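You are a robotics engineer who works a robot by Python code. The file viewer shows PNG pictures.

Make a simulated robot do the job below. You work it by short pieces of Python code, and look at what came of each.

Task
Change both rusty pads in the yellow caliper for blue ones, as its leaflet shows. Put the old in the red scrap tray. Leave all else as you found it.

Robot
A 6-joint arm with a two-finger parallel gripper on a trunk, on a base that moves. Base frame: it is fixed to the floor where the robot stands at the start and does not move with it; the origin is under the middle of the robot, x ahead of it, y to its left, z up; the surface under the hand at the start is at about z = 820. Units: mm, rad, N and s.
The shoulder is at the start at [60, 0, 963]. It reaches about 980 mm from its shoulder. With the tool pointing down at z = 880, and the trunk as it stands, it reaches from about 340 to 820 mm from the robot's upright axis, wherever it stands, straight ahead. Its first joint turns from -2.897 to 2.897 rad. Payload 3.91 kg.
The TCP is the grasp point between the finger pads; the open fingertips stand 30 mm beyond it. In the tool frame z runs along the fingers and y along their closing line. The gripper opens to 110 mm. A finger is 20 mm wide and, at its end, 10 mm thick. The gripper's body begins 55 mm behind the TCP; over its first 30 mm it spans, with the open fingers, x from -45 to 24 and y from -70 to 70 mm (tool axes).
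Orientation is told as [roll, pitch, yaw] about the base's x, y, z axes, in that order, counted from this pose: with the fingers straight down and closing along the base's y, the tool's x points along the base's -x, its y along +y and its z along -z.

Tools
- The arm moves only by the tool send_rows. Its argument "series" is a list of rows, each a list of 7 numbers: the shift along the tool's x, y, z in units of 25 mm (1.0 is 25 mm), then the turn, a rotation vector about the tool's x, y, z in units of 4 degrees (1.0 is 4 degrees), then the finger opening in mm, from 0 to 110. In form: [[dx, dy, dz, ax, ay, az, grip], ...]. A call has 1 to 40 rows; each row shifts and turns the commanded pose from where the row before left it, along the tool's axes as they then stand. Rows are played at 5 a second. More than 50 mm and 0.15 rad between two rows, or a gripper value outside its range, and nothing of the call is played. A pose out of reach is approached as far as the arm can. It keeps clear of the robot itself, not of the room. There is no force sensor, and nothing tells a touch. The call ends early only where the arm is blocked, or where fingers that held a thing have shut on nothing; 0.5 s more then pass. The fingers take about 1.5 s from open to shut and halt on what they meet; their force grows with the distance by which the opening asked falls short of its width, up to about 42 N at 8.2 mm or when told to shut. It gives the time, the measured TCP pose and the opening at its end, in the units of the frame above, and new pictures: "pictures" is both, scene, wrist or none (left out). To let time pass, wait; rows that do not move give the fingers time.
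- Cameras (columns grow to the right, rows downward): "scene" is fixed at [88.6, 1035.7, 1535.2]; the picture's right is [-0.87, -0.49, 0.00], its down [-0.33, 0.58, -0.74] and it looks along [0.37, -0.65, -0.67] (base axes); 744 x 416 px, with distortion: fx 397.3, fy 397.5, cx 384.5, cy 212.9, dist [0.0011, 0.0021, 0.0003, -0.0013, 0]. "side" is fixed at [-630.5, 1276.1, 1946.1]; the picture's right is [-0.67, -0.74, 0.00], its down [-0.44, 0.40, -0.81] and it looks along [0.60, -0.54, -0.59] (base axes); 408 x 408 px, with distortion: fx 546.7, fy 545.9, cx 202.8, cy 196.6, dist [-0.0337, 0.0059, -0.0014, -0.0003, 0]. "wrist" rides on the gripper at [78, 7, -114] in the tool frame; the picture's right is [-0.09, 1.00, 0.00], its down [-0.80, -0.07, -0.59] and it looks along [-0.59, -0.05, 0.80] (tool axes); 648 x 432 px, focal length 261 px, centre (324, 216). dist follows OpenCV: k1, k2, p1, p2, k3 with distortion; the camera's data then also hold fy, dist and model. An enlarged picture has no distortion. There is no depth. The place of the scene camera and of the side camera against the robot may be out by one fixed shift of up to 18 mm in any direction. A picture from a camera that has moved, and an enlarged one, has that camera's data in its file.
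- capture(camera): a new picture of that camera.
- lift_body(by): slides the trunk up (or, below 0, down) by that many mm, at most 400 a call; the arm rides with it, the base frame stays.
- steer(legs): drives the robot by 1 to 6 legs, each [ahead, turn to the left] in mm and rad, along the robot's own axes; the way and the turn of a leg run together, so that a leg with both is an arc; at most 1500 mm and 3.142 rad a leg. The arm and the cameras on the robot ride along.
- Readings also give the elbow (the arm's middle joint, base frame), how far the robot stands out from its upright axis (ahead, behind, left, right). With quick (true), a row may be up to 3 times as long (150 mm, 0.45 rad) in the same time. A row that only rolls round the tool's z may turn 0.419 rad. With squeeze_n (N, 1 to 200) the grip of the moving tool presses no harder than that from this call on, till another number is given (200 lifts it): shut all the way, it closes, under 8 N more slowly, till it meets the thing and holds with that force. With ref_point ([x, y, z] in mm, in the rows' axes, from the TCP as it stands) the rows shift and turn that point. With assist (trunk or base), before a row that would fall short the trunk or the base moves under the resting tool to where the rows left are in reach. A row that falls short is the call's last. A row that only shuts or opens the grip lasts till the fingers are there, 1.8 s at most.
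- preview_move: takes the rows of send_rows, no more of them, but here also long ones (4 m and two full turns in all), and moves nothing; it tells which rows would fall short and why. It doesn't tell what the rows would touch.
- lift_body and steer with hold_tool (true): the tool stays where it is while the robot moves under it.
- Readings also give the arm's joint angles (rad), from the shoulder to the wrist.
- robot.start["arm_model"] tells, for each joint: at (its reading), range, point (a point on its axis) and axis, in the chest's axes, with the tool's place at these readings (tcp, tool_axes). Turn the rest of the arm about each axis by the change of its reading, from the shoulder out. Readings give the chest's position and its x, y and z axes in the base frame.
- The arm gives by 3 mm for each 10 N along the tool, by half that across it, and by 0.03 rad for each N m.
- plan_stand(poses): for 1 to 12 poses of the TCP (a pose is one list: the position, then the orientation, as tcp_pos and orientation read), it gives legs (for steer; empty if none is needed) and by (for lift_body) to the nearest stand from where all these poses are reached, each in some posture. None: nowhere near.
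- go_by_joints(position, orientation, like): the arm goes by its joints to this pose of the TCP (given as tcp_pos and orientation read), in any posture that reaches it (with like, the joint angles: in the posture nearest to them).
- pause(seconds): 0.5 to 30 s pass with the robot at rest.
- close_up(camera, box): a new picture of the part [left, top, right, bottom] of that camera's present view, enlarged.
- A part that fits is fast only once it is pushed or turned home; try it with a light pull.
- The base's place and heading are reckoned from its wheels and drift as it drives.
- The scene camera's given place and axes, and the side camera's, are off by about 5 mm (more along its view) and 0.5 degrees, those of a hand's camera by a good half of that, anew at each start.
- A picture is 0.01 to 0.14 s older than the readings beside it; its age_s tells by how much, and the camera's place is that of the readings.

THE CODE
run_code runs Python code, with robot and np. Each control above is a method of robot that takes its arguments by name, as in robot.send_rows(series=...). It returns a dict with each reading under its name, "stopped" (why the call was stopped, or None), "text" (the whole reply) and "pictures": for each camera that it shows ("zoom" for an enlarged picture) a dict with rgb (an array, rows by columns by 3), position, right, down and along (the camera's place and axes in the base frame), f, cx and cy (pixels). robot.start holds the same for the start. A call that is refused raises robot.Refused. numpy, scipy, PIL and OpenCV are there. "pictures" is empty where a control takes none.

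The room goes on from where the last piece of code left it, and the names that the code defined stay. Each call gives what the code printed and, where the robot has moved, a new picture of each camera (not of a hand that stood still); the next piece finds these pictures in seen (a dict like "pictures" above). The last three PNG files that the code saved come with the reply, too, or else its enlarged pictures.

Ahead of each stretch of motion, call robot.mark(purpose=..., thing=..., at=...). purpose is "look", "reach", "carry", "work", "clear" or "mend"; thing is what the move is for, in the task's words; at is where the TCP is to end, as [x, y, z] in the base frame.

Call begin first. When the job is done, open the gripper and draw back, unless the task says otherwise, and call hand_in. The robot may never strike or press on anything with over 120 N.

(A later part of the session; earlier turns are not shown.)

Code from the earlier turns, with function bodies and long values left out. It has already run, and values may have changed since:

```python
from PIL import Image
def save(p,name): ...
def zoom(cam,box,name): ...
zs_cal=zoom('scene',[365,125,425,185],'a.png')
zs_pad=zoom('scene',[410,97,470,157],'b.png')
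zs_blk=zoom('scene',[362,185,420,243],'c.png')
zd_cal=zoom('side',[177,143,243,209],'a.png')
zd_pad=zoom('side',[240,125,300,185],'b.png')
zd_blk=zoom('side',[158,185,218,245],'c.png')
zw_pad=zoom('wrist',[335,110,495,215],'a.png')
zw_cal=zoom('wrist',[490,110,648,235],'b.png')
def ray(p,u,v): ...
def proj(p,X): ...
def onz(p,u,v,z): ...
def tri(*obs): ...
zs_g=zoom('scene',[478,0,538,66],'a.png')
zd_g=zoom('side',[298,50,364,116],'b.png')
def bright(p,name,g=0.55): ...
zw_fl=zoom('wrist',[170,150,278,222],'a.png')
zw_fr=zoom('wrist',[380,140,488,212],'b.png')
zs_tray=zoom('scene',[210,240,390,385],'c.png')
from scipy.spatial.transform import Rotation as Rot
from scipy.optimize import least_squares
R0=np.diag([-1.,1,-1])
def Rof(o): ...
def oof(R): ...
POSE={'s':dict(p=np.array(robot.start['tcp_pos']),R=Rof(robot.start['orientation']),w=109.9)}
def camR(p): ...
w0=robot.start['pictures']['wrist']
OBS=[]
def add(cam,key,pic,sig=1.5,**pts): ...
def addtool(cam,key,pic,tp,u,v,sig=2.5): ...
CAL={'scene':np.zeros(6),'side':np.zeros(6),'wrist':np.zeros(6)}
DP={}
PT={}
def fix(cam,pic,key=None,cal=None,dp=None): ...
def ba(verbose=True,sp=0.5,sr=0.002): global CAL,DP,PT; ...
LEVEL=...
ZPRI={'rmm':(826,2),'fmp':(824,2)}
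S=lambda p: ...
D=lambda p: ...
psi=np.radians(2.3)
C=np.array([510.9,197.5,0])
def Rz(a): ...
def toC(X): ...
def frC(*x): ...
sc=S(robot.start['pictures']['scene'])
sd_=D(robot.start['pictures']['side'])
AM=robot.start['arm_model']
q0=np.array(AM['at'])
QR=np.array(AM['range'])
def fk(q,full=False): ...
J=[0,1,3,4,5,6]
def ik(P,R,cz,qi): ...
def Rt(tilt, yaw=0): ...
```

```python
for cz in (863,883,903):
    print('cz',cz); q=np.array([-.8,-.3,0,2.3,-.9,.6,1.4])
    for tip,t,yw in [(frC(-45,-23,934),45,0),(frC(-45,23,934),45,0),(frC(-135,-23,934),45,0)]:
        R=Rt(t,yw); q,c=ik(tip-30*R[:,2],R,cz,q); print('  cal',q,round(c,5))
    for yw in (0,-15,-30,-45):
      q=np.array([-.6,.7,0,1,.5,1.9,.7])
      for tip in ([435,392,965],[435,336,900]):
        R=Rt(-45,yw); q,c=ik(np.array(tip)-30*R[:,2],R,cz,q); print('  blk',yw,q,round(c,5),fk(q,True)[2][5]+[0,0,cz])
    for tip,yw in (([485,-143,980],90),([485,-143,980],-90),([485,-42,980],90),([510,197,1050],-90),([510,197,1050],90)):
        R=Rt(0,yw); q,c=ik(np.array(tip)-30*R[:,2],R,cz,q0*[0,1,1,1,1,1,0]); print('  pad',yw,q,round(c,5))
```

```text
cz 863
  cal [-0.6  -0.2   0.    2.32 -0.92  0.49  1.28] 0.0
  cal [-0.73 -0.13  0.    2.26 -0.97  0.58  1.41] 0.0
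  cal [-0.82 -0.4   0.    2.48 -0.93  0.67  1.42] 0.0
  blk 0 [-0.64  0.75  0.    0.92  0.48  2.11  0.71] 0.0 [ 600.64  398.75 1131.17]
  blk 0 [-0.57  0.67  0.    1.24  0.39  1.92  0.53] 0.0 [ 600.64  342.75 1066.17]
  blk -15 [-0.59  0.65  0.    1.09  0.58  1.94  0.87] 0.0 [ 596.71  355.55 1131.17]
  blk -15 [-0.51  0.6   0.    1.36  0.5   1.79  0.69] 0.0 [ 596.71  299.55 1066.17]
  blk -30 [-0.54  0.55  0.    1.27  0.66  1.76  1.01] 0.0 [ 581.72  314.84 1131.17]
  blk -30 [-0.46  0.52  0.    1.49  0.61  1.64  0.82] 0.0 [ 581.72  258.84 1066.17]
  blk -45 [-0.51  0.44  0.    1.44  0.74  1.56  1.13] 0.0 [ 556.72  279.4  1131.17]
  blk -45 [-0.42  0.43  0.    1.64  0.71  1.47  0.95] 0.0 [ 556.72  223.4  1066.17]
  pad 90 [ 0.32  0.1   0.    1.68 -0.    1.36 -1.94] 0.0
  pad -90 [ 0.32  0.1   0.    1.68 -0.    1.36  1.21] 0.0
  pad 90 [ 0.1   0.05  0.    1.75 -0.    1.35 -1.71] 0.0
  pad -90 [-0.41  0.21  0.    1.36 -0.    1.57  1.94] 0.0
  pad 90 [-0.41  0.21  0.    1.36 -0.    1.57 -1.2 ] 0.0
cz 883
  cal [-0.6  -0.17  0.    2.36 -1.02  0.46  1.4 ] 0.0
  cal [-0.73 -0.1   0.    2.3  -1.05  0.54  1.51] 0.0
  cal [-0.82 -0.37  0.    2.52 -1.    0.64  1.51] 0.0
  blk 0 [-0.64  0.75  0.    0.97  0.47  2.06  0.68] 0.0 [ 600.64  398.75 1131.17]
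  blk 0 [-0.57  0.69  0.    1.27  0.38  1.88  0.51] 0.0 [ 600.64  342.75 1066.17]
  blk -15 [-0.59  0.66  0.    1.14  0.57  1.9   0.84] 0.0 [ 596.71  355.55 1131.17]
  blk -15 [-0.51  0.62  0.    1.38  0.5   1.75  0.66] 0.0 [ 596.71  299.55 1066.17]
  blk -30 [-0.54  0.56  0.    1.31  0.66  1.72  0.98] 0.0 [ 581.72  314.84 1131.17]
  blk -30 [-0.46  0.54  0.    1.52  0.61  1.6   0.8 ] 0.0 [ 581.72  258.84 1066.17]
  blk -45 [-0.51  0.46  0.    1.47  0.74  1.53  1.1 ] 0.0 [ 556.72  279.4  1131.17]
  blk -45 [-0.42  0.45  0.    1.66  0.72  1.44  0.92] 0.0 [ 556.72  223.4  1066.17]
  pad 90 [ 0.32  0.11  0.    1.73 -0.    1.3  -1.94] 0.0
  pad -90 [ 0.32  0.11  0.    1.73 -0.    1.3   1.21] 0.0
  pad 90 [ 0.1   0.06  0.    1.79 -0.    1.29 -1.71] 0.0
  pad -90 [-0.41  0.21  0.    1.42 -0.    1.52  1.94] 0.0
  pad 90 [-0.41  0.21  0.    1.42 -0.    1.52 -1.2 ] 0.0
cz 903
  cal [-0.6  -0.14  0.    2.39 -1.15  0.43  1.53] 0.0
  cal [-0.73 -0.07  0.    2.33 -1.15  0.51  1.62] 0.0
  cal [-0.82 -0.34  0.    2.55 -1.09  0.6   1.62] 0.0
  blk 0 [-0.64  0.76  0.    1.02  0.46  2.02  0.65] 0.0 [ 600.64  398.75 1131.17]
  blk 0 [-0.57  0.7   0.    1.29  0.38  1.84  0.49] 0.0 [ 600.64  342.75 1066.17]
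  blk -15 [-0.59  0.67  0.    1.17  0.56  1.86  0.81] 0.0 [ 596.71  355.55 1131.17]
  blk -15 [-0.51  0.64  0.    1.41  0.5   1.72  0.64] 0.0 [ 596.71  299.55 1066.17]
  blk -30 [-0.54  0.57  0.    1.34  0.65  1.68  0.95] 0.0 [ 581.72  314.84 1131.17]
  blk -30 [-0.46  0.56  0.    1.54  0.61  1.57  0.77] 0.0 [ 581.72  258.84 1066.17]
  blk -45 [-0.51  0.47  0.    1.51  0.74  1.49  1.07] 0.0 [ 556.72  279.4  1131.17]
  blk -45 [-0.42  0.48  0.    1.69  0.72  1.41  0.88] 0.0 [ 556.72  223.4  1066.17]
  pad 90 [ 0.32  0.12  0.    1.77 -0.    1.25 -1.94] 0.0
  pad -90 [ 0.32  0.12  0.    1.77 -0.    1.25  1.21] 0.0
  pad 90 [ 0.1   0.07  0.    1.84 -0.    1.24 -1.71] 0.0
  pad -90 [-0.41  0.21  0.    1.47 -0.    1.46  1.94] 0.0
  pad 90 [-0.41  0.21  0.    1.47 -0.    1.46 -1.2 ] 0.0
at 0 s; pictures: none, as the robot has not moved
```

```python
from scipy.spatial.transform import Slerp
CMD=dict(p=np.array([364.7,-223.6,1111.6]),R=R0.copy(),g=110.)
LOG=[]
def tip_now(): return CMD['p']+30*CMD['R'][:,2]
def plan(wps,w=0.125,sm=2.0):
    # wps: (tip,R,grip,speed mm/row)
    P=[tip_now()];Rs=[CMD['R']];G=[CMD['g']];T=[0.]
    for tip,R,g,v in wps:
        tip=P[-1] if tip is None else np.array(tip,float); R=Rs[-1] if R is None else R; g=G[-1] if g is None else g
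        rv=Rot.from_matrix(Rs[-1].T@R).as_rotvec()
        L=max(np.linalg.norm(tip-P[-1]),np.linalg.norm(tip-30*R[:,2]-P[-1]+30*Rs[-1][:,2]))
        T.append(T[-1]+max(L/v,np.linalg.norm(rv)/w,0.3)); P.append(tip);Rs.append(R);G.append(g)
    T=np.array(T);P=np.array(P); sl=Slerp(T,Rot.from_matrix(np.array(Rs)))
    n=int(np.ceil(T[-1]+sm-1e-6)); out=[]
    for k in range(1,n+1):
        t=k*(T[-1]+sm)/n; ts=np.clip(np.linspace(t-sm,t,21),0,T[-1])
        R=sl(ts).mean().as_matrix(); tp=np.array([np.interp(ts,T,P[:,i]).mean() for i in range(3)])
        out.append((tp-30*R[:,2],R,float(np.interp(min(t,T[-1]),T,G))))
    return out
def torows(out):
    p,R=CMD['p'],CMD['R'];rows=[]
    for p2,R2,g in out:
        rows.append([float(x) for x in np.r_[R.T@(p2-p)/25,np.degrees(Rot.from_matrix(R.T@R2).as_rotvec())/4,g]]); p,R=p2,R2
    return rows
def report(r,key=None):
    global LAST
    LAST=r; p=np.array(r['tcp_pos']);R=Rof(r['orientation'])
    print('t',r['time'],'stopped',r['stopped'],'tip',p+30*R[:,2],'w',r['width'],'| err',p-CMD['p'],np.degrees(Rot.from_matrix(R@CMD['R'].T).as_rotvec()),'q',r['joint angles'],'chest',r['chest position'])
    LOG.append((CMD['p'].copy(),CMD['R'].copy(),p,R))
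    if key: POSE[key]=dict(p=p,R=R,w=r['width'],cp=CMD['p'].copy(),cR=CMD['R'].copy(),q=np.array(r['joint angles']),ch=np.array(r['chest position']))
def go(wps,key=None,w=0.125,sm=2.0,dry=False,**kw):
    out=plan(wps,w,sm); rows=torows(out)
    assert len(rows)<=40,len(rows)
    if dry: print(len(rows),robot.preview_move(series=rows)['text']); return
    r=robot.send_rows(series=rows,**kw)
    CMD.update(p=out[-1][0],R=out[-1][1],g=out[-1][2]); report(r,key)
    if r['stopped']: print(r['text']); raise RuntimeError('stopped')
    return r
def grip(g,n=1,key=None,**kw):
    r=robot.send_rows(series=[[0,0,0,0,0,0,g]]*n,**kw); CMD['g']=g; report(r,key); return r
def mark(purpose,thing,tip,R): robot.mark(purpose=purpose,thing=thing,at=[float(x) for x in np.array(tip)-30*R[:,2]])
mark('reach','first caliper pin',frC(-45,23,934),Rt(45))
r=robot.lift_body(by=-100); CMD['p'][2]-=100; report(r,'l')
print(r['text'])
go([(frC(-105,-50,985),Rt(22),60,38)],dry=True)
zl1=zoom('wrist',[345,150,575,260],'a.png')
```

```text
t 1.8 stopped None tip [ 365.  -222.7  981.4] w 109.9 | err [ 0.3  0.9 -0.2] [0.   0.   0.06] q [0.634, -0.072, 0.0, 1.874, 0.0, 1.339, -0.632] chest [0.0, -0.6, 863.1]
time: 1.8
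tcp_pos: [365.0, -222.7, 1011.4]
orientation: [0.0, 0.0, 0.001]
width: 109.9
joint angles: [0.634, -0.072, 0.0, 1.874, 0.0, 1.339, -0.632]
elbow: [68.4, -3.9, 1265.0]
trunk travel left (down, up): [-288.0, 322.0]
robot x, y, heading: [2.4, -3.5, 0.003]
stands out: [419.0, 260.0, 263.0, 293.0]
chest position: [0.0, -0.6, 863.1]
chest axes: [[1.0, 0.0001, 0.0], [-0.0001, 1.0, 0.0], [0.0, 0.0, 1.0]]
12 would fall short: row 5, 6, 7, 8, 9, 10, 11, 12 (row 5: the arm would meet the robot's body; short by 26.0 mm and 0.035 rad; another posture of the arm reaches the last pose; with assist the robot looks for a place from which the rows are in reach)
at 2 s; pictures: scene, wrist, side, a.png
```

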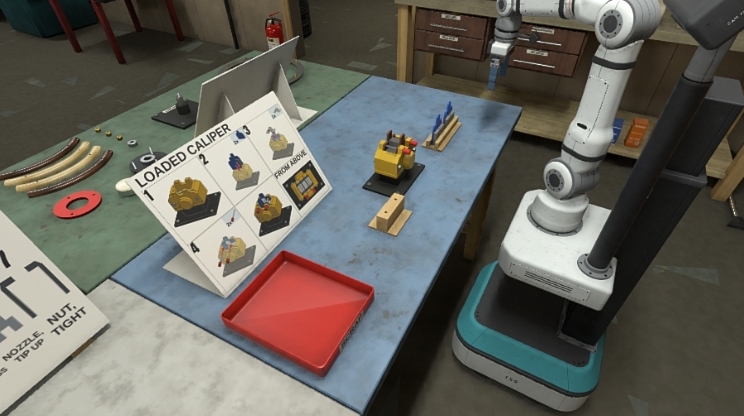

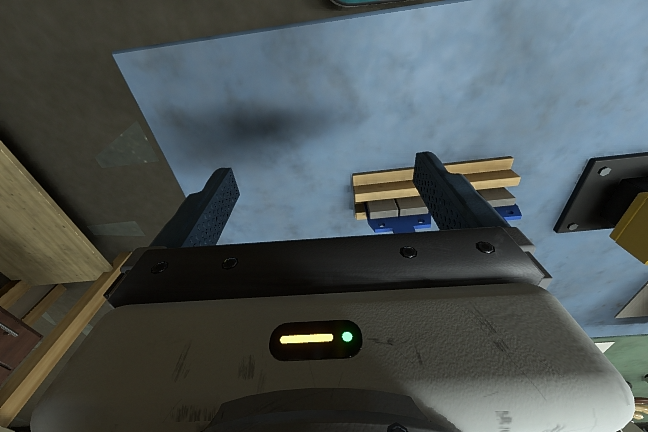

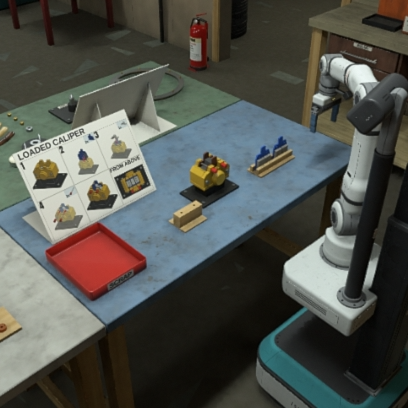

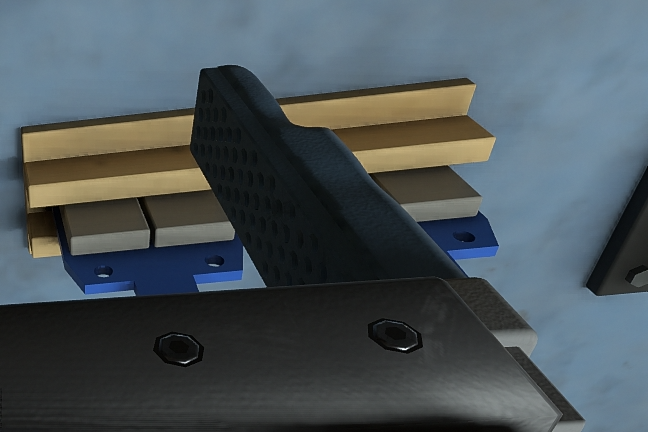

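```python
def showq(wps,cz=863.3):
    q=np.array(LAST['joint angles'])
    for i,(p,R,g) in enumerate(plan(wps)):
        q,c=ik(p,R,cz,q); print(i+1,q,fk(q,True)[2][3]+[0,0,cz])
showq([(frC(-105,-50,985),Rt(22),60,38)])
def prev(wps):
    out=[(np.array(t,float)-30*R[:,2],R,50.) for t,R in wps]
    print(robot.preview_move(series=torows(out))['text'])
via=[([430,-60,1000],Rt(0)),(frC(-80,-30,1000),Rt(15))]
for th in (45,35,25):
  for y in (23,-23):
    print(th,y,end=': '); prev(via+[(frC(x,y,934),Rt(th)) for x in (-45,-65,-85,-105,-125,-135)])
```

```text
1 [ 0.61 -0.09  0.    1.89  0.01  1.33 -0.62] [  61.88   -1.33 1265.19]
2 [ 0.56 -0.13  0.    1.93  0.02  1.31 -0.57] [  47.08    8.09 1264.91]
3 [ 0.47 -0.19  0.    1.99  0.04  1.28 -0.49] [  26.57   17.12 1263.44]
4 [ 0.38 -0.24  0.    2.03  0.05  1.24 -0.4 ] [   6.85   20.95 1261.11]
5 [ 0.27 -0.28  0.    2.07  0.05  1.21 -0.3 ] [ -10.72   19.28 1258.45]
6 [ 0.15 -0.31  0.    2.09  0.04  1.17 -0.18] [ -24.51   12.44 1256.01]
7 [ 0.02 -0.33  0.    2.11  0.01  1.13 -0.05] [ -32.92    1.64 1254.3 ]
8 [-0.12 -0.33  0.    2.12 -0.02  1.08  0.1 ] [ -34.79  -11.   1253.7 ]
9 [-0.25 -0.33  0.    2.12 -0.07  1.04  0.24] [ -29.89  -22.82 1254.34]
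10 [-0.38 -0.31  0.    2.12 -0.13  1.01  0.39] [ -19.04  -31.27 1256.1 ]
11 [-0.46 -0.29  0.    2.1  -0.18  0.99  0.5 ] [  -8.36  -34.24 1257.85]
12 [-0.49 -0.28  0.    2.1  -0.2   0.98  0.54] [  -4.14  -34.56 1258.53]
45 23: every row is in reach
45 -23: every row is in reach
35 23: every row is in reach
35 -23: every row is in reach
25 23: every row is in reach
25 -23: every row is in reach
at 2 s; pictures: scene, wrist, side
```

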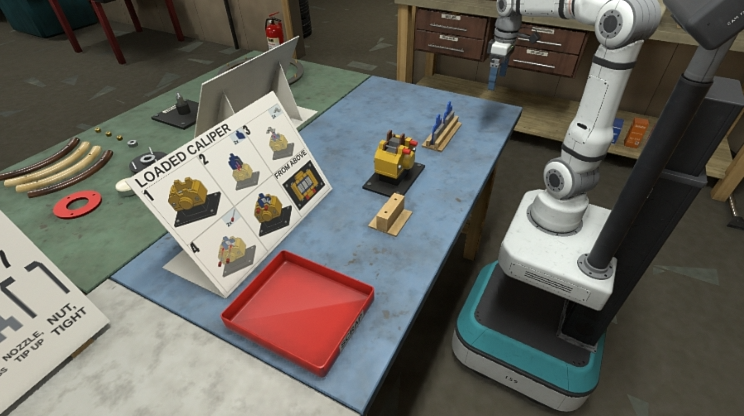

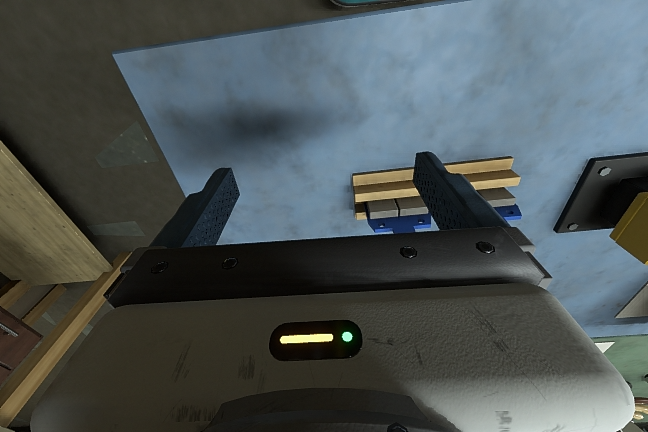

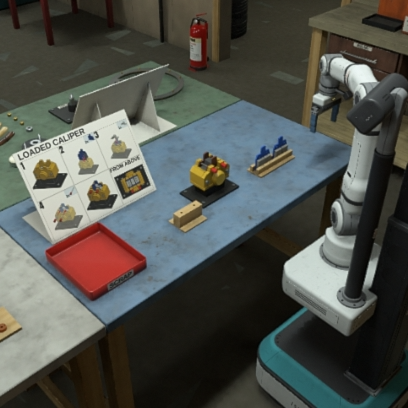

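```python
add('wrist','l',zl1,rmm=(22,133),rmp=(476,83),rtmp=(496,137),rtmm=(28,185),hB1=(215,261),hB2=(103,271),hA1=(464,237))
zl2=zoom('wrist',[540,145,648,240],'x.png')
wps=[([430,-60,990],Rt(0),110,38),(frC(-70,-15,990),Rt(15),110,38)]
go(wps,dry=True)
go(wps,key='a')
za0=zoom('wrist',[225,70,465,230],'a.png')
za1=zoom('wrist',[285,150,405,230],'b.png')
save(zl2,'c.png')
```

```text
13 every row is in reach
t 4.8 stopped None tip [440.42 180.47 991.44] w 109.9 | err [-1.2   0.81  1.42] [-0.05 -0.13 -0.14] q [-0.51, -0.099, 0.0, 1.901, -0.134, 1.108, 0.517] chest [-0.1, -0.7, 863.1]
at 5 s; pictures: scene, wrist, side, a.png, b.png, c.png
```

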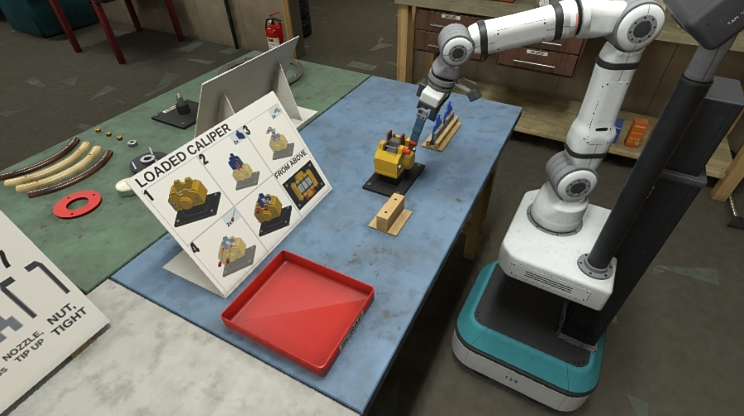

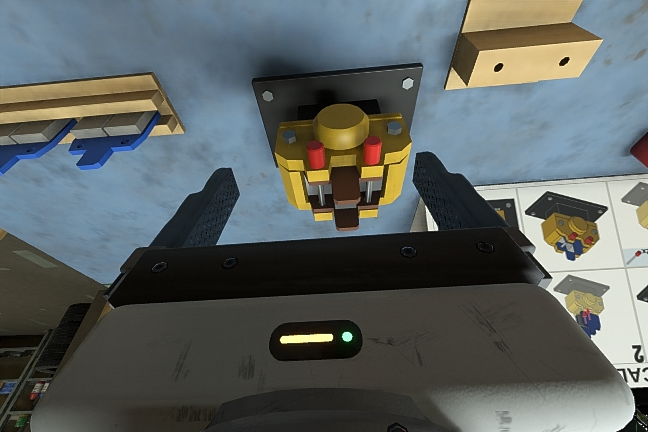

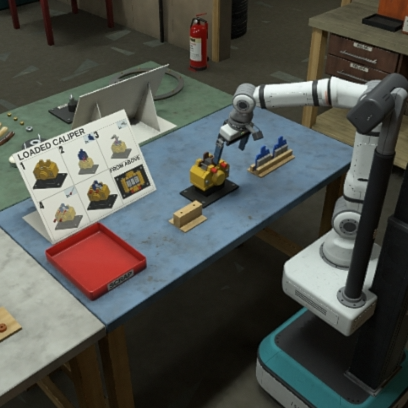

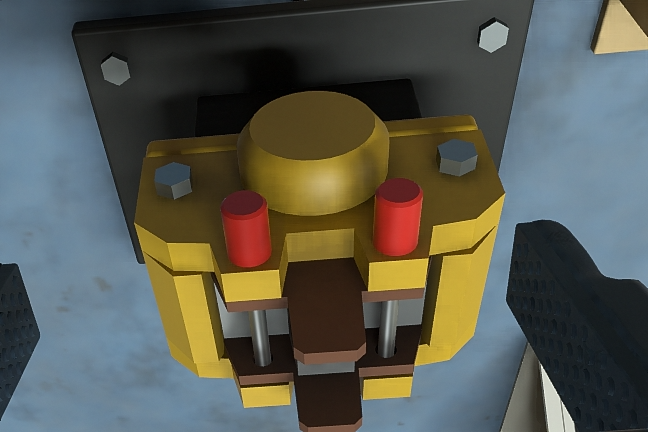

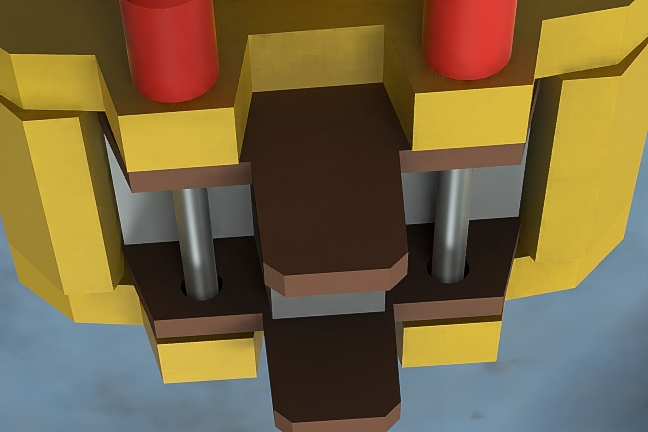

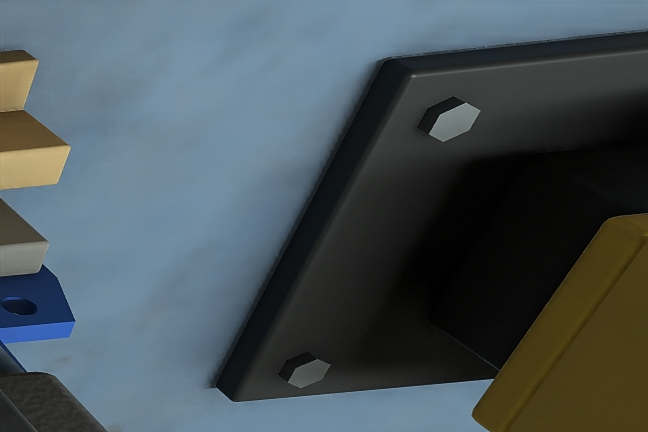

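```python
za2=zoom('wrist',[440,0,610,105],'a.png')
za3=zoom('wrist',[10,65,195,180],'b.png')
za4=zoom('wrist',[290,115,398,187],'c.png')
```

```text
at 5 s; pictures: a.png, b.png, c.png
```

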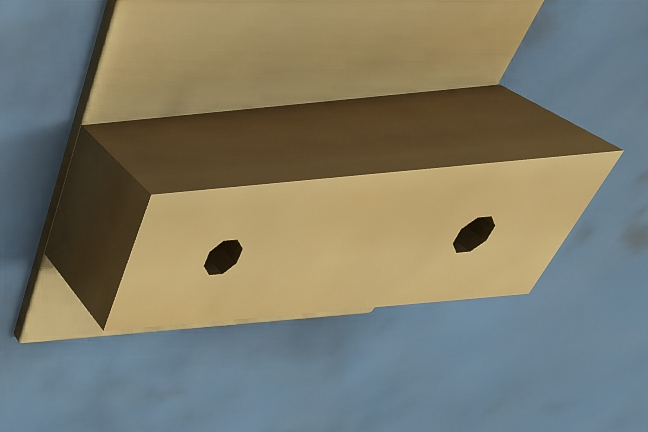

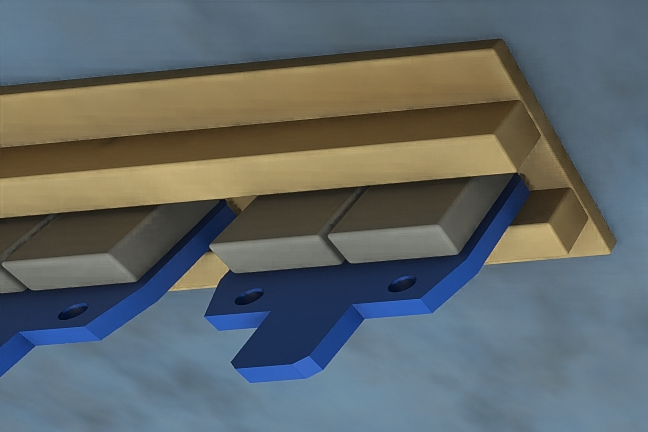

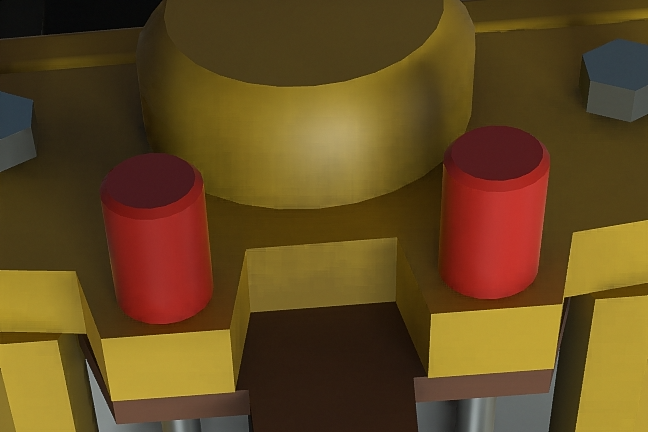

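```python
za5=zoom('wrist',[480,180,648,340],'a.png')
zs_a=zoom('scene',[380,100,440,165],'b.png');bright(zs_a,'b.png',.7)
zd_a=zoom('side',[200,115,268,183],'c.png');bright(zd_a,'c.png',.7)
```

```text
at 5 s; pictures: a.png, b.png, c.png
```

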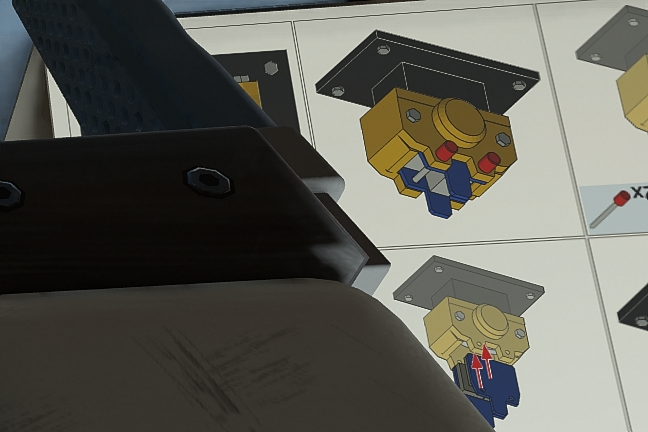

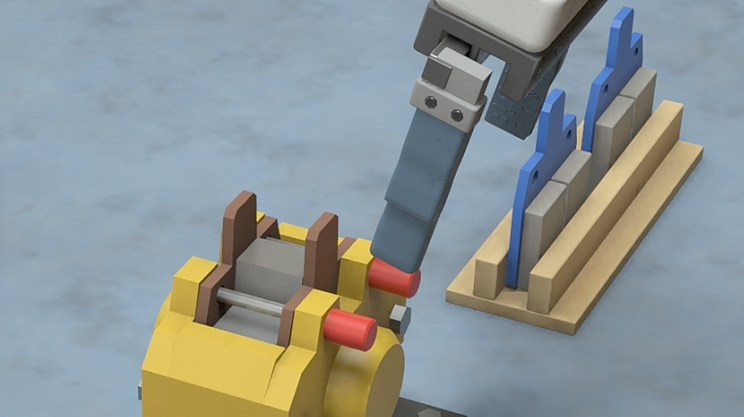

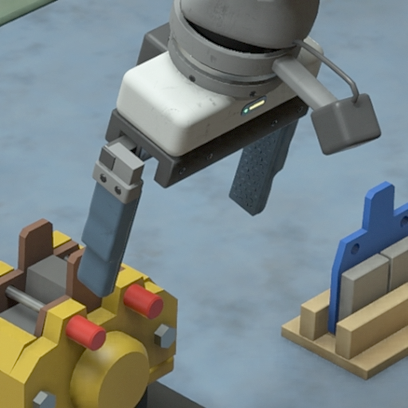

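```python
for k,p in (('s',zw_pad),('l',zl1),('a',za0)):
    print(k,POSE[k]['R'].T@(p['position']-POSE[k]['p']), np.degrees(Rot.from_matrix(POSE[k]['R'].T@camR(p)).as_rotvec()))
MR=Rot.from_matrix([POSE[k]['R'].T@camR(p) for k,p in (('s',zw_pad),('l',zl1),('a',za0))]).mean().as_matrix(); MT=np.array([78.,7,-114])
def fuse(k,pic):
    P=POSE[k]
    if 'p_read' not in P: P['p_read']=P['p'].copy();P['R_read']=P['R'].copy()
    R2=camR(pic)@MR.T; P['R']=Rot.from_matrix([R2,P['R_read']]).mean().as_matrix()
    p2=np.array(pic['position'])-P['R']@MT; P['p']=(p2+P['p_read'])/2
    return p2-P['p_read']
for k,p in (('s',zw_pad),('l',zl1),('a',za0)): print(fuse(k,p))
def toolpose(key,dp=None):
    d=(dp if dp is not None else DP).get(key,np.zeros(6))
    return POSE[key]['p']+d[:3],Rot.from_rotvec(d[3:]).as_matrix()@POSE[key]['R']
def fix(cam,pic,key=None,cal=None,dp=None):
    c=(cal or CAL)[cam]
    if cam=='wrist':
        p,R=(np.zeros(3),np.eye(3)) if key=='tool' else toolpose(key,dp)
        Rc=R@MR;o=p+R@MT
    else: Rc=camR(pic);o=np.array(pic['position'],float)
    o=o+Rc@c[:3]; Rc=Rc@Rot.from_rotvec(c[3:]).as_matrix()
    q=dict(pic); q.update(position=o,right=Rc[:,0],down=Rc[:,1],along=Rc[:,2]); return q
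W=lambda p,k:fix('wrist',p,k)
def initpts():
    for n in {o[3] for o in OBS if isinstance(o[3],str)}:
        if n not in PT and len({(o[0],o[1] if o[0]=='wrist' else None) for o in OBS if o[3]==n})>=2:
            PT[n]=tri(*[(fix(o[0],o[2],o[1]),o[4],o[5]) for o in OBS if o[3]==n])[0]
OBS[:]=[o for o in OBS if o[3] not in('plmm','plpp','otf','otn')]
add('wrist','l',zl2,sig=2.5,bmm=(455,122),bpm=(309,374),rmp=(39,59),rtmp=(71,146),hA1=(19,306))
add('wrist','a',za0,sig=1,bmm=(115,70),bmp=(494,37))
add('wrist','a',za2,h2=(223,257),h1=(474,234),kmm=(151,194),kmp=(624,150),kpp=(529,293),kpm=(104,331))
add('wrist','a',za3,rmp=(496,48),rpp=(611,253),rtmp=(493,134),hA1=(402,284),hA2=(249,297),hB1=(73,311))
add('wrist','a',za4,sig=2,pin2=(150,180),pin1=(497,153),e2a=(101,338),e2b=(230,329),e2c=(235,390),e2d=(111,401),e1a=(430,313),e1b=(563,303),e1c=(556,366),e1d=(428,376))
add('wrist','s',zw_cal,e2a=(626,273),f2a=(556,371),f2b=(606,366),f2c=(589,391),f2d=(540,395))
add('wrist','a',za1,sig=2,f2a=(158,345),f2b=(255,338),f2c=(257,376),f2d=(163,383),f1a=(403,328),f1b=(502,321),f1c=(497,360),f1d=(402,367))
add('scene',None,zs_cal,e1c=(394,161),e1b=(423,169),e1d=(412,139),e1a=(441,146),f1c=(262,124),f1b=(290,133),f1d=(283,104),f1a=(310,111))
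add('side',None,zd_cal,e1c=(190,147),e1b=(205,156),e1d=(215,134),e1a=(230,145),f1c=(118,106),f1b=(133,115),f1d=(142,95),f1a=(157,102))
addtool('scene','a',zs_a,(-10,-55,30),484,120);addtool('scene','a',zs_a,(10,-55,30),524,140)
addtool('side','a',zd_a,(-10,-55,30),229,196);addtool('side','a',zd_a,(10,-55,30),253,216)
initpts();ba()
```

```text
s [  77.59    6.18 -112.7 ] [-27.58 -30.19  91.45]
l [  77.89    5.48 -113.2 ] [-27.6  -30.2   91.61]
a [  78.72    7.6  -112.65] [-27.64 -30.11  91.46]
[ 0.41 -0.84 -1.3 ]
[ 0.11 -1.58 -0.8 ]
[-0.37  0.66 -1.5 ]
scene [4.62 9.4  1.06] [-0.11  0.47  0.1 ] sd [2.95 2.53 3.41] [0.14 0.16 0.14]
side [6.35 4.21 1.61] [ 0.02 -0.14 -0.17] sd [5.17 5.54 5.11] [0.18 0.16 0.12]
wrist [-0.96  2.6   1.49] [-0.08  0.4  -0.11] sd [0.41 0.56 0.36] [0.19 0.12 0.09]
 pose a [ 0.1  -0.16 -0.05] [-0.1   0.07 -0.  ]
 pose l [ 0.   -0.1   0.11] [ 0.01 -0.01  0.02]
 pose s [-0.09  0.28  0.03] [ 0.15 -0.06  0.01]
bmm [468.34 122.38 832.04] sd [0.89 0.67 0.86]
bmp [462.88 272.19 832.12] sd [0.96 0.8  0.87]
bpm [558.26 125.61 832.08] sd [1.35 1.12 0.89]
bpp [552.94 276.23 832.08] sd [1.34 1.2  0.89]
e1a [475.94 211.72 944.86] sd [0.85 0.6  0.84]
e1b [474.89 229.89 945.29] sd [0.86 0.63 0.82]
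e1c [486.72 230.52 945.32] sd [0.87 0.64 0.82]
e1d [487.92 212.28 944.9 ] sd [0.89 0.61 0.84]
e2a [481.87 165.52 940.79] sd [0.92 0.57 0.91]
f1a [532.76 213.8  945.02] sd [1.   0.67 0.88]
f1b [531.8  231.99 945.12] sd [0.99 0.69 0.87]
f1c [543.75 232.44 945.23] sd [1.02 0.7  0.88]
f1d [544.62 214.42 944.87] sd [1.02 0.68 0.89]
f2a [534.61 168.16 944.84] sd [1.1  0.64 0.97]
f2b [533.71 186.31 944.89] sd [1.15 0.66 1.  ]
f2c [545.37 186.54 945.12] sd [1.18 0.68 1.02]
f2d [546.14 168.34 945.12] sd [1.14 0.66 0.98]
fmm [396.4  315.02 823.7 ] sd [1.23 1.55 1.31]
fmp [392.07 414.76 823.7 ] sd [1.28 1.56 1.3 ]
fpp [471.67 417.83 823.7 ] sd [1.44 1.59 1.31]
h1 [433.31 393.99 868.15] sd [0.96 1.02 0.83]
h2 [435.48 338.1  868.16] sd [0.91 0.88 0.83]
hA1 [481.4  -19.28 884.41] sd [0.72 0.59 0.71]
hA2 [482.42 -63.97 885.63] sd [1.46 2.22 1.81]
hB1 [ 485.08 -118.92  884.6 ] sd [0.76 0.61 0.77]
hB2 [ 486.32 -164.87  884.79] sd [0.86 0.61 0.88]
kmm [421.27 315.55 868.15] sd [0.87 0.83 0.83]
kmp [417.52 415.4  868.11] sd [0.97 1.08 0.83]
kpm [451.3  316.84 868.16] sd [0.92 0.84 0.83]
kpp [447.49 416.55 868.12] sd [1.   1.08 0.84]
ntA [483.62 -40.19 919.46] sd [1.66 2.75 1.87]
ntB [ 488.06 -142.04  917.7 ] sd [0.81 0.66 0.85]
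pin1 [456.18 220.03 936.74] sd [0.8  0.61 0.83]
pin2 [458.02 174.16 936.58] sd [0.83 0.57 0.9 ]
rmm [ 450.68 -192.6   825.2 ] sd [0.93 0.67 0.78]
rmp [443.15   6.34 825.21] sd [0.83 0.63 0.76]
rpp [512.44   8.76 825.19] sd [1.08 0.84 0.79]
rtmm [ 464.97 -192.12  847.34] sd [0.9  0.65 0.77]
rtmp [457.71   6.7  847.38] sd [0.79 0.62 0.74]
rms 1.0037611242293405
  bad wrist s e2a [ -0.54 -22.88]
at 5 s; pictures: none, as the robot has not moved
```

```python
OBS[:]=[(o[:3]+('e2d',)+o[4:]) if (o[3]=='e2a' and o[1]=='s') else o for o in OBS]
PT.pop('e2a',None)
psi=np.radians(2.13); C=np.array([510.6,199.1,0])
G1=frC(-45.5,23,931.2); R45=Rt(45)
mark('reach','first caliper pin',G1,R45)
wps=[(G1-28*R45[:,2],R45,30,25),(G1,R45,30,9)]
go(wps,dry=True); go(wps,key='b')
zb1=zoom('wrist',[255,110,417,218],'a.png'); print(fuse('b',zb1))
zs_b=zoom('scene',[375,115,435,180],'b.png')
zb2=zoom('wrist',[170,0,420,170],'c.png')
```

```text
10 every row is in reach
t 7.1 stopped None tip [464.25 221.47 930.94] w 30.2 | err [ 0.02  1.1  -0.21] [ 0.04  0.14 -0.08] q [-0.735, -0.12, 0.0, 2.26, -0.984, 0.579, 1.438] chest [0.1, -0.5, 863.1]
[ 0.48  0.01 -1.77]
at 7 s; pictures: scene, wrist, side, a.png, b.png, c.png
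```

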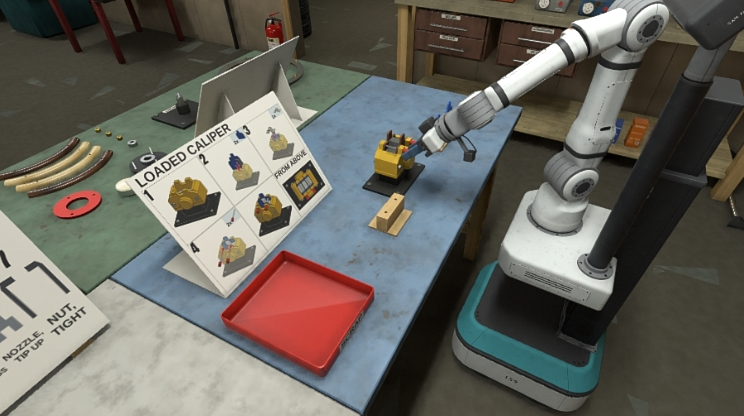

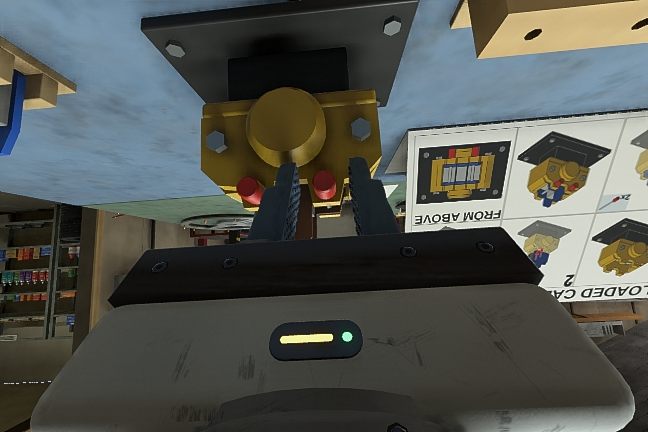

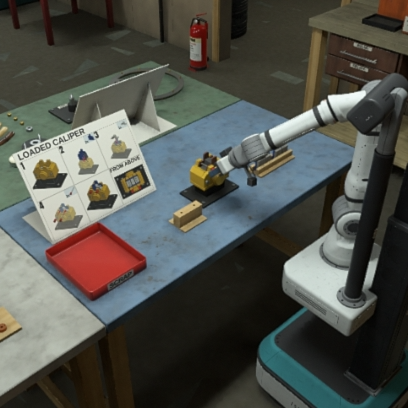

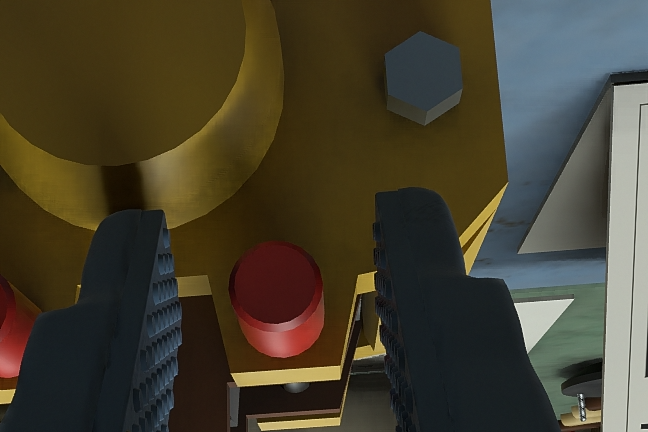

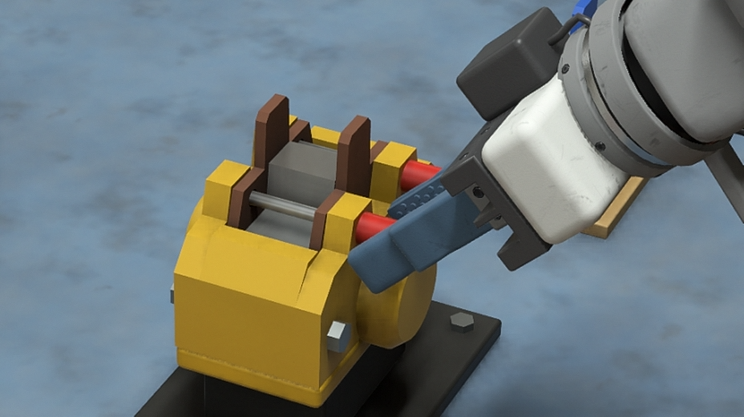

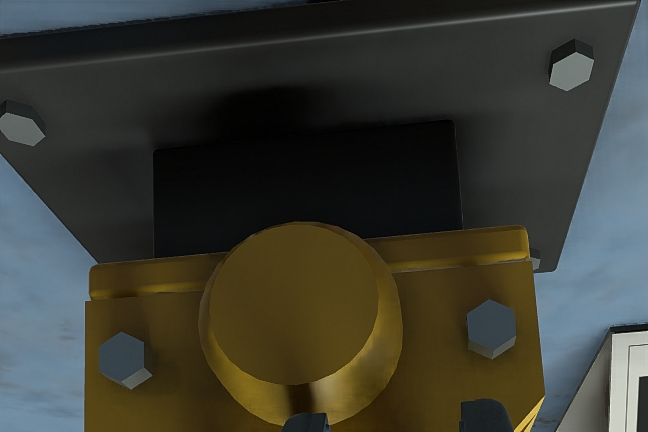

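```python
zb3=zoom('wrist',[410,125,620,222],'x.png'); Image.fromarray(zb3['rgb'][::-1,::-1]).save('a.png')
zb5=zoom('wrist',[410,137,518,209],'x.png'); Image.fromarray(zb5['rgb'][::-1,::-1]).save('b.png')
zb4=zoom('wrist',[445,0,648,100],'x.png'); 
zb6=zoom('wrist',[190,115,298,215],'x.png')
Image.fromarray(np.vstack([zb4['rgb'],zb6['rgb']])).save('c.png')
import os; os.remove('x.png')
```

```text
at 7 s; pictures: a.png, b.png, c.png
```

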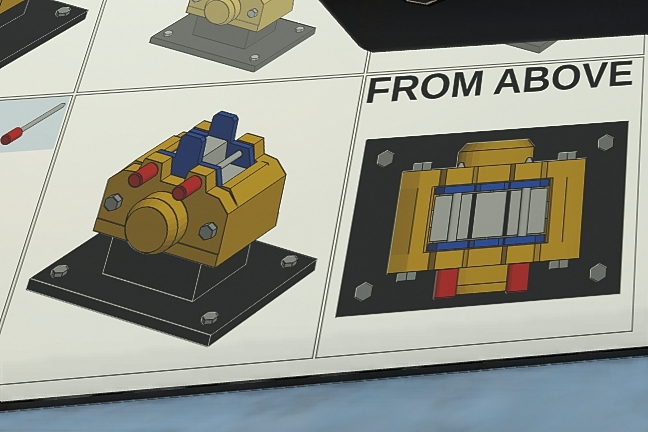

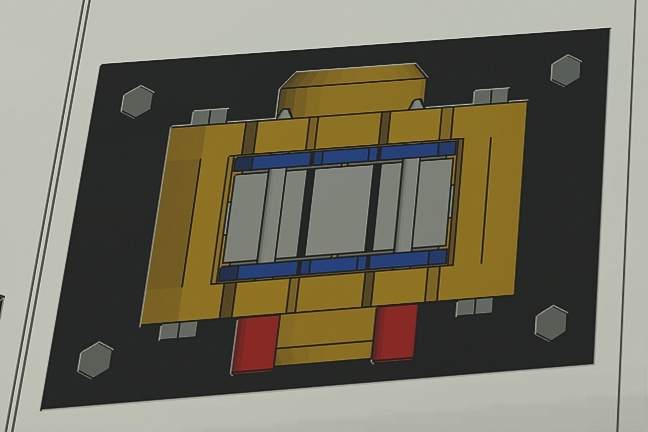

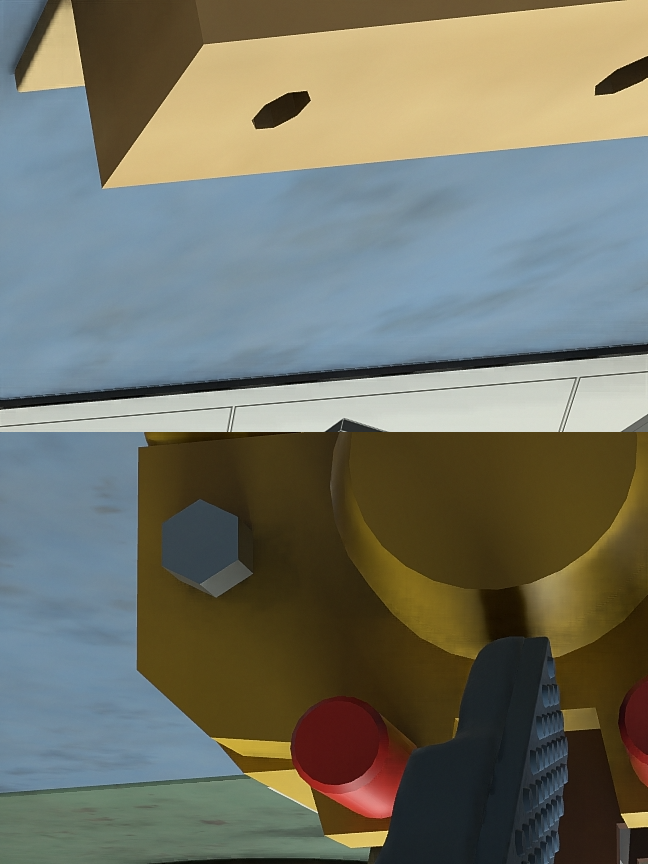

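```python
MTold=MT.copy(); MT=np.array([78.2,6.5,-112.7]); CAL['wrist'][:3]+=MR.T@(MTold-MT)
for k,p in (('s',zw_pad),('l',zl1),('a',za0),('b',zb1)): print(fuse(k,p))
add('wrist','a',za0,sig=1,fb2=(173,177),fb1=(457,153),c1=(505,194),c2=(135,223))
add('wrist','b',zb1,fb1=(423,71),c1=(508,182),pin1=(275,282),e1a=(231,373),e1b=(340,366),e1c=(339,380),e1d=(237,387))
add('wrist','b',zb6,fb2=(200,110),c2=(137,237),pin2=(335,309),e2a=(316,403))
add('wrist','b',zb2,sig=1,bmp=(571,71),bmm=(21,130))
add('wrist','b',zb4,h2=(281,110),kmm=(203,44),kpm=(103,188))
add('wrist','s',zw_cal,fb2=(485,179),c2=(485,217))
addtool('wrist','b',zb1,(10,-15.1,30),163,208);addtool('wrist','b',zb1,(10,15.1,30),375,192)
initpts();ba()
p,R=toolpose('b'); print('pin1 end in tool',R.T@(PT['pin1']-p), 'tip',toC(p+30*R[:,2]),'cmd',toC(tip_now()))
for n in ['pin1','pin2','e1a','e1b','e1c','e1d','e2a','e2d','f1a','f1c','f2a','f2c','fb1','fb2','c1','c2','bmm','bmp','bpm','bpp']: print(n,toC(PT[n]))
```

```text
[ 0.61 -0.34  0.  ]
[ 0.31 -1.08  0.5 ]
[-0.53  1.15 -0.19]
[-0.31  0.48 -0.71]
scene [ 4.26 10.32 -1.5 ] [-0.07  0.42  0.16] sd [2.74 2.39 3.08] [0.14 0.15 0.13]
side [ 6.3   5.87 -1.9 ] [ 0.07 -0.18 -0.11] sd [4.93 5.43 4.67] [0.17 0.16 0.11]
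wrist [-0.5   3.3   0.44] [-0.14  0.41 -0.07] sd [0.35 0.53 0.34] [0.18 0.1  0.08]
 pose a [ 0.26  0.14 -0.01] [-0.05 -0.03  0.05]
 pose b [-0.27 -0.38  0.01] [-0.05  0.07 -0.03]
 pose l [ 0.03 -0.06  0.06] [ 0.01 -0.01  0.01]
 pose s [0.   0.29 0.01] [ 0.18 -0.03 -0.05]
bmm [469.36 123.42 832.35] sd [0.75 0.51 0.64]
bmp [463.49 273.26 832.34] sd [0.8  0.57 0.65]
bpm [559.55 126.65 832.35] sd [1.24 0.97 0.68]
bpp [553.93 277.23 832.34] sd [1.2  1.03 0.67]
c1 [475.2  260.77 916.37] sd [0.88 0.53 0.63]
c2 [479.9  136.75 916.24] sd [0.68 0.45 0.55]
e1a [476.5  212.7  945.38] sd [0.69 0.44 0.51]
e1b [475.53 230.74 945.64] sd [0.69 0.45 0.51]
e1c [487.4  231.2  945.68] sd [0.72 0.46 0.52]
e1d [488.47 213.11 945.48] sd [0.72 0.44 0.53]
e2a [477.8  166.1  945.58] sd [0.76 0.48 0.54]
e2d [490.11 166.94 945.74] sd [0.78 0.47 0.7 ]
f1a [533.58 214.62 945.47] sd [0.89 0.54 0.73]
f1b [532.6  232.87 945.59] sd [0.88 0.54 0.71]
f1c [544.58 233.33 945.74] sd [0.9  0.56 0.73]
f1d [545.46 215.25 945.35] sd [0.91 0.55 0.74]
f2a [535.48 168.84 945.4 ] sd [0.94 0.54 0.77]
f2b [534.61 187.05 945.44] sd [0.97 0.56 0.79]
f2c [546.35 187.29 945.68] sd [1.02 0.57 0.81]
f2d [547.08 169.03 945.68] sd [0.97 0.55 0.79]
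fb1 [471.16 247.7  897.77] sd [0.9  0.51 0.69]
fb2 [474.69 149.19 898.02] sd [0.72 0.46 0.59]
fmm [397.06 316.18 823.81] sd [1.1  1.42 1.24]
fmp [392.73 416.09 823.81] sd [1.13 1.38 1.23]
fpp [472.56 419.06 823.81] sd [1.29 1.4  1.24]
h1 [433.88 395.38 868.52] sd [0.79 0.78 0.61]
h2 [436.07 339.33 868.52] sd [0.73 0.65 0.6 ]
hA1 [482.06 -18.68 884.78] sd [0.65 0.5  0.59]
hA2 [482.96 -63.3  886.  ] sd [1.42 2.17 1.77]
hB1 [ 485.76 -118.45  884.81] sd [0.7  0.55 0.68]
hB2 [ 486.94 -164.51  885.07] sd [0.82 0.56 0.81]
kmm [421.91 316.67 868.53] sd [0.69 0.6  0.6 ]
kmp [418.03 416.85 868.48] sd [0.79 0.83 0.61]
kpm [451.9  318.05 868.51] sd [0.75 0.61 0.59]
kpp [448.08 418.03 868.49] sd [0.82 0.83 0.61]
ntA [484.25 -39.64 919.82] sd [1.64 2.74 1.84]
ntB [ 488.68 -141.66  918.04] sd [0.77 0.62 0.79]
pin1 [457.11 220.99 936.36] sd [0.66 0.44 0.52]
pin2 [458.92 174.81 936.34] sd [0.66 0.42 0.51]
rmm [ 451.24 -192.18  825.41] sd [0.88 0.62 0.66]
rmp [443.86   7.08 825.44] sd [0.74 0.52 0.63]
rpp [513.28   9.4  825.41] sd [0.98 0.76 0.68]
rtmm [ 465.53 -191.73  847.6 ] sd [0.85 0.61 0.66]
rtmp [458.41   7.39 847.66] sd [0.7  0.52 0.62]
rms 0.4418412346184997
pin1 end in tool [ 0.69 -0.05 21.17] tip [-45.93  23.89 930.59] cmd [-45.5  23.  931.2]
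pin1 [-52.64  23.86 936.36]
pin2 [-52.54 -22.35 936.34]
e1a [-33.58  14.86 945.38]
e1b [-33.87  32.92 945.64]
e1c [-21.99  32.94 945.68]
e1d [-21.59  14.83 945.48]
e2a [-34.01 -31.76 945.58]
e2d [-21.67 -31.37 945.74]
f1a [ 23.54  14.66 945.47]
f1c [ 35.23  32.94 945.74]
f2a [ 23.73 -31.16 945.4 ]
f2c [ 35.28 -13.13 945.68]
fb1 [-37.61  50.03 897.77]
fb2 [-37.74 -48.54 898.02]
c1 [-33.08  62.94 916.37]
c2 [-32.99 -61.17 916.24]
bmm [-44.02 -74.1  832.35]
bmp [-44.32  75.86 832.34]
bpm [ 46.22 -74.22 832.35]
bpp [ 46.2   76.47 832.34]
at 7 s; pictures: none, as the robot has not moved
```

```python
C=np.array([511.5,199.9,0]); psi=np.radians(2.18); A_=Rz(psi)[:,0]; B_=Rz(psi)[:,1]; UP=np.array([0,0,1.])
def stack(name,*ps,g=1.0):
    w=max(p['rgb'].shape[1] for p in ps)
    im=np.vstack([np.pad(p['rgb'],((0,0),(0,w-p['rgb'].shape[1]),(0,0))) for p in ps])
    Image.fromarray((255*(im/255.)**g).astype(np.uint8)).save(name)
def zo(cam,box): return robot.close_up(camera=cam,box=[float(b) for b in box])['pictures']['zoom']
BX=[270,135,378,207]
grip(0,key='c'); zc=zo('wrist',BX); fuse('c',zc)
mark('work','first caliper pin',G1-88*A_,R45)
go([(G1-22*A_,None,None,6)],key='d'); zd=zo('wrist',BX); fuse('d',zd)
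stack('a.png',zc,zd,g=.7); zs_d=zoom('scene',[375,115,435,180],'b.png')
```

```text
t 7.9 stopped None tip [464.23 221.5  930.92] w 12.6 | err [-0.08  1.1  -0.31] [ 0.08 -0.09 -0.04] q [-0.735, -0.12, 0.0, 2.262, -0.986, 0.579, 1.438] chest [0.0, -0.6, 863.1]
t 9.5 stopped None tip [445.5  221.45 931.08] w 11.9 | err [ 3.11  1.93 -0.21] [ 0.05 -0.26 -0.14] q [-0.778, -0.159, 0.0, 2.299, -0.997, 0.611, 1.478] chest [1.5, 0.1, 862.0]
at 9 s; pictures: scene, wrist, side, a.png, b.png
```

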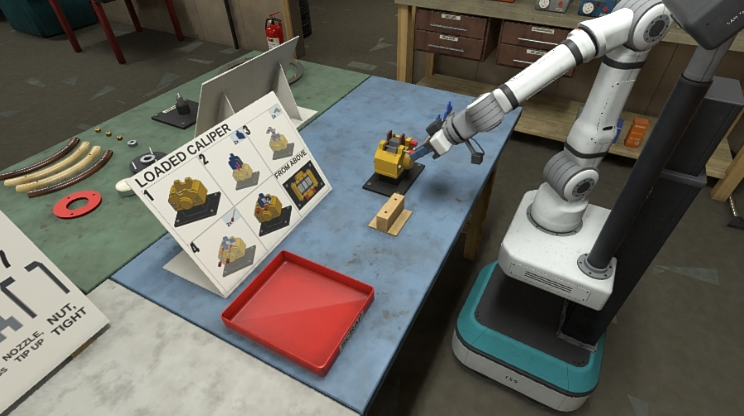

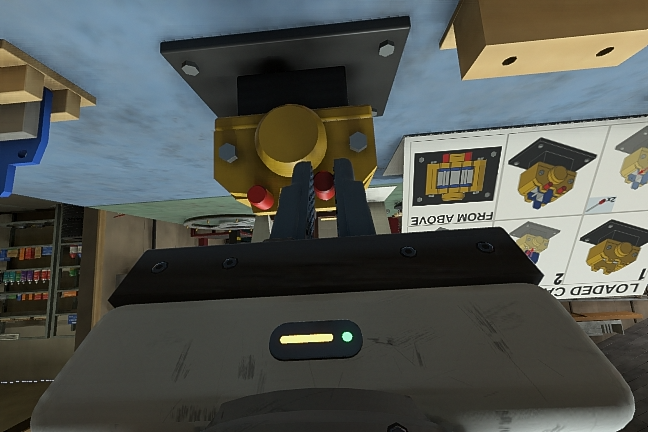

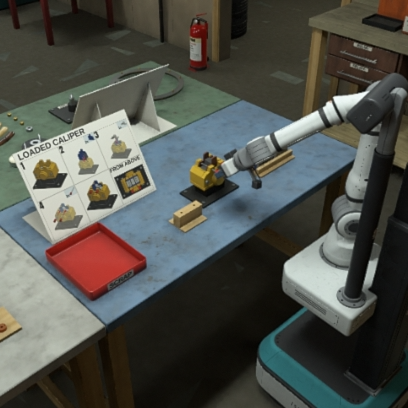

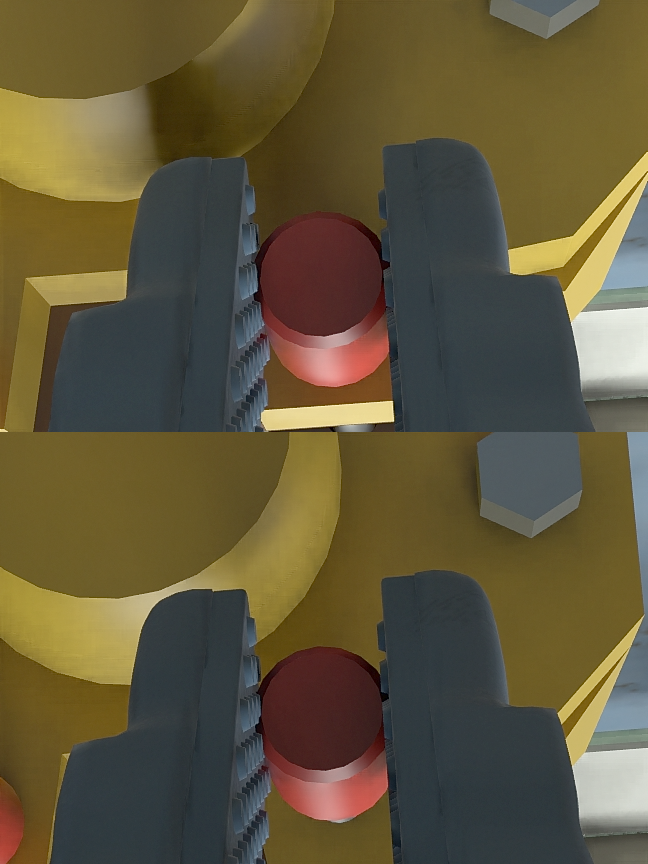

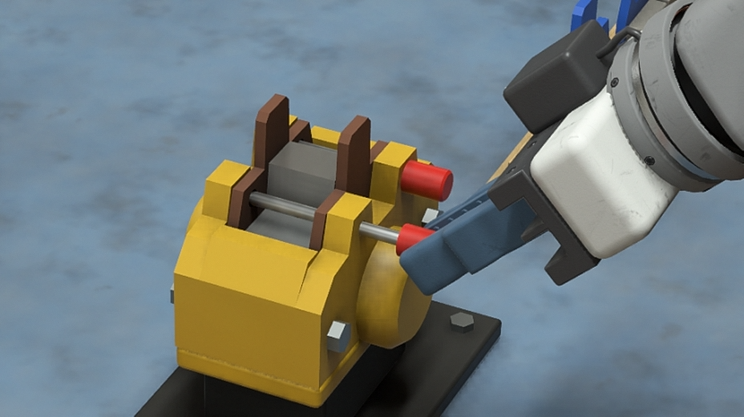

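```python
go([(G1-88*A_,None,None,9)],key='e'); ze=zo('wrist',[270,150,378,222]); fuse('e',ze)
ze2=zo('wrist',[225,125,387,233])
stack('a.png',ze,ze2,g=.7); zs_e=zoom('scene',[385,120,445,185],'b.png'); zd_e=zoom('side',[190,145,258,213],'c.png')
```

```text
t 11.7 stopped None tip [376.21 217.52 929.6 ] w 11.9 | err [-0.14  0.54 -1.61] [ 0.   -0.03 -0.18] q [-0.955, -0.281, 0.0, 2.403, -0.979, 0.745, 1.58] chest [-0.9, -0.6, 863.0]
at 12 s; pictures: scene, wrist, side, a.png, b.png, c.png
```

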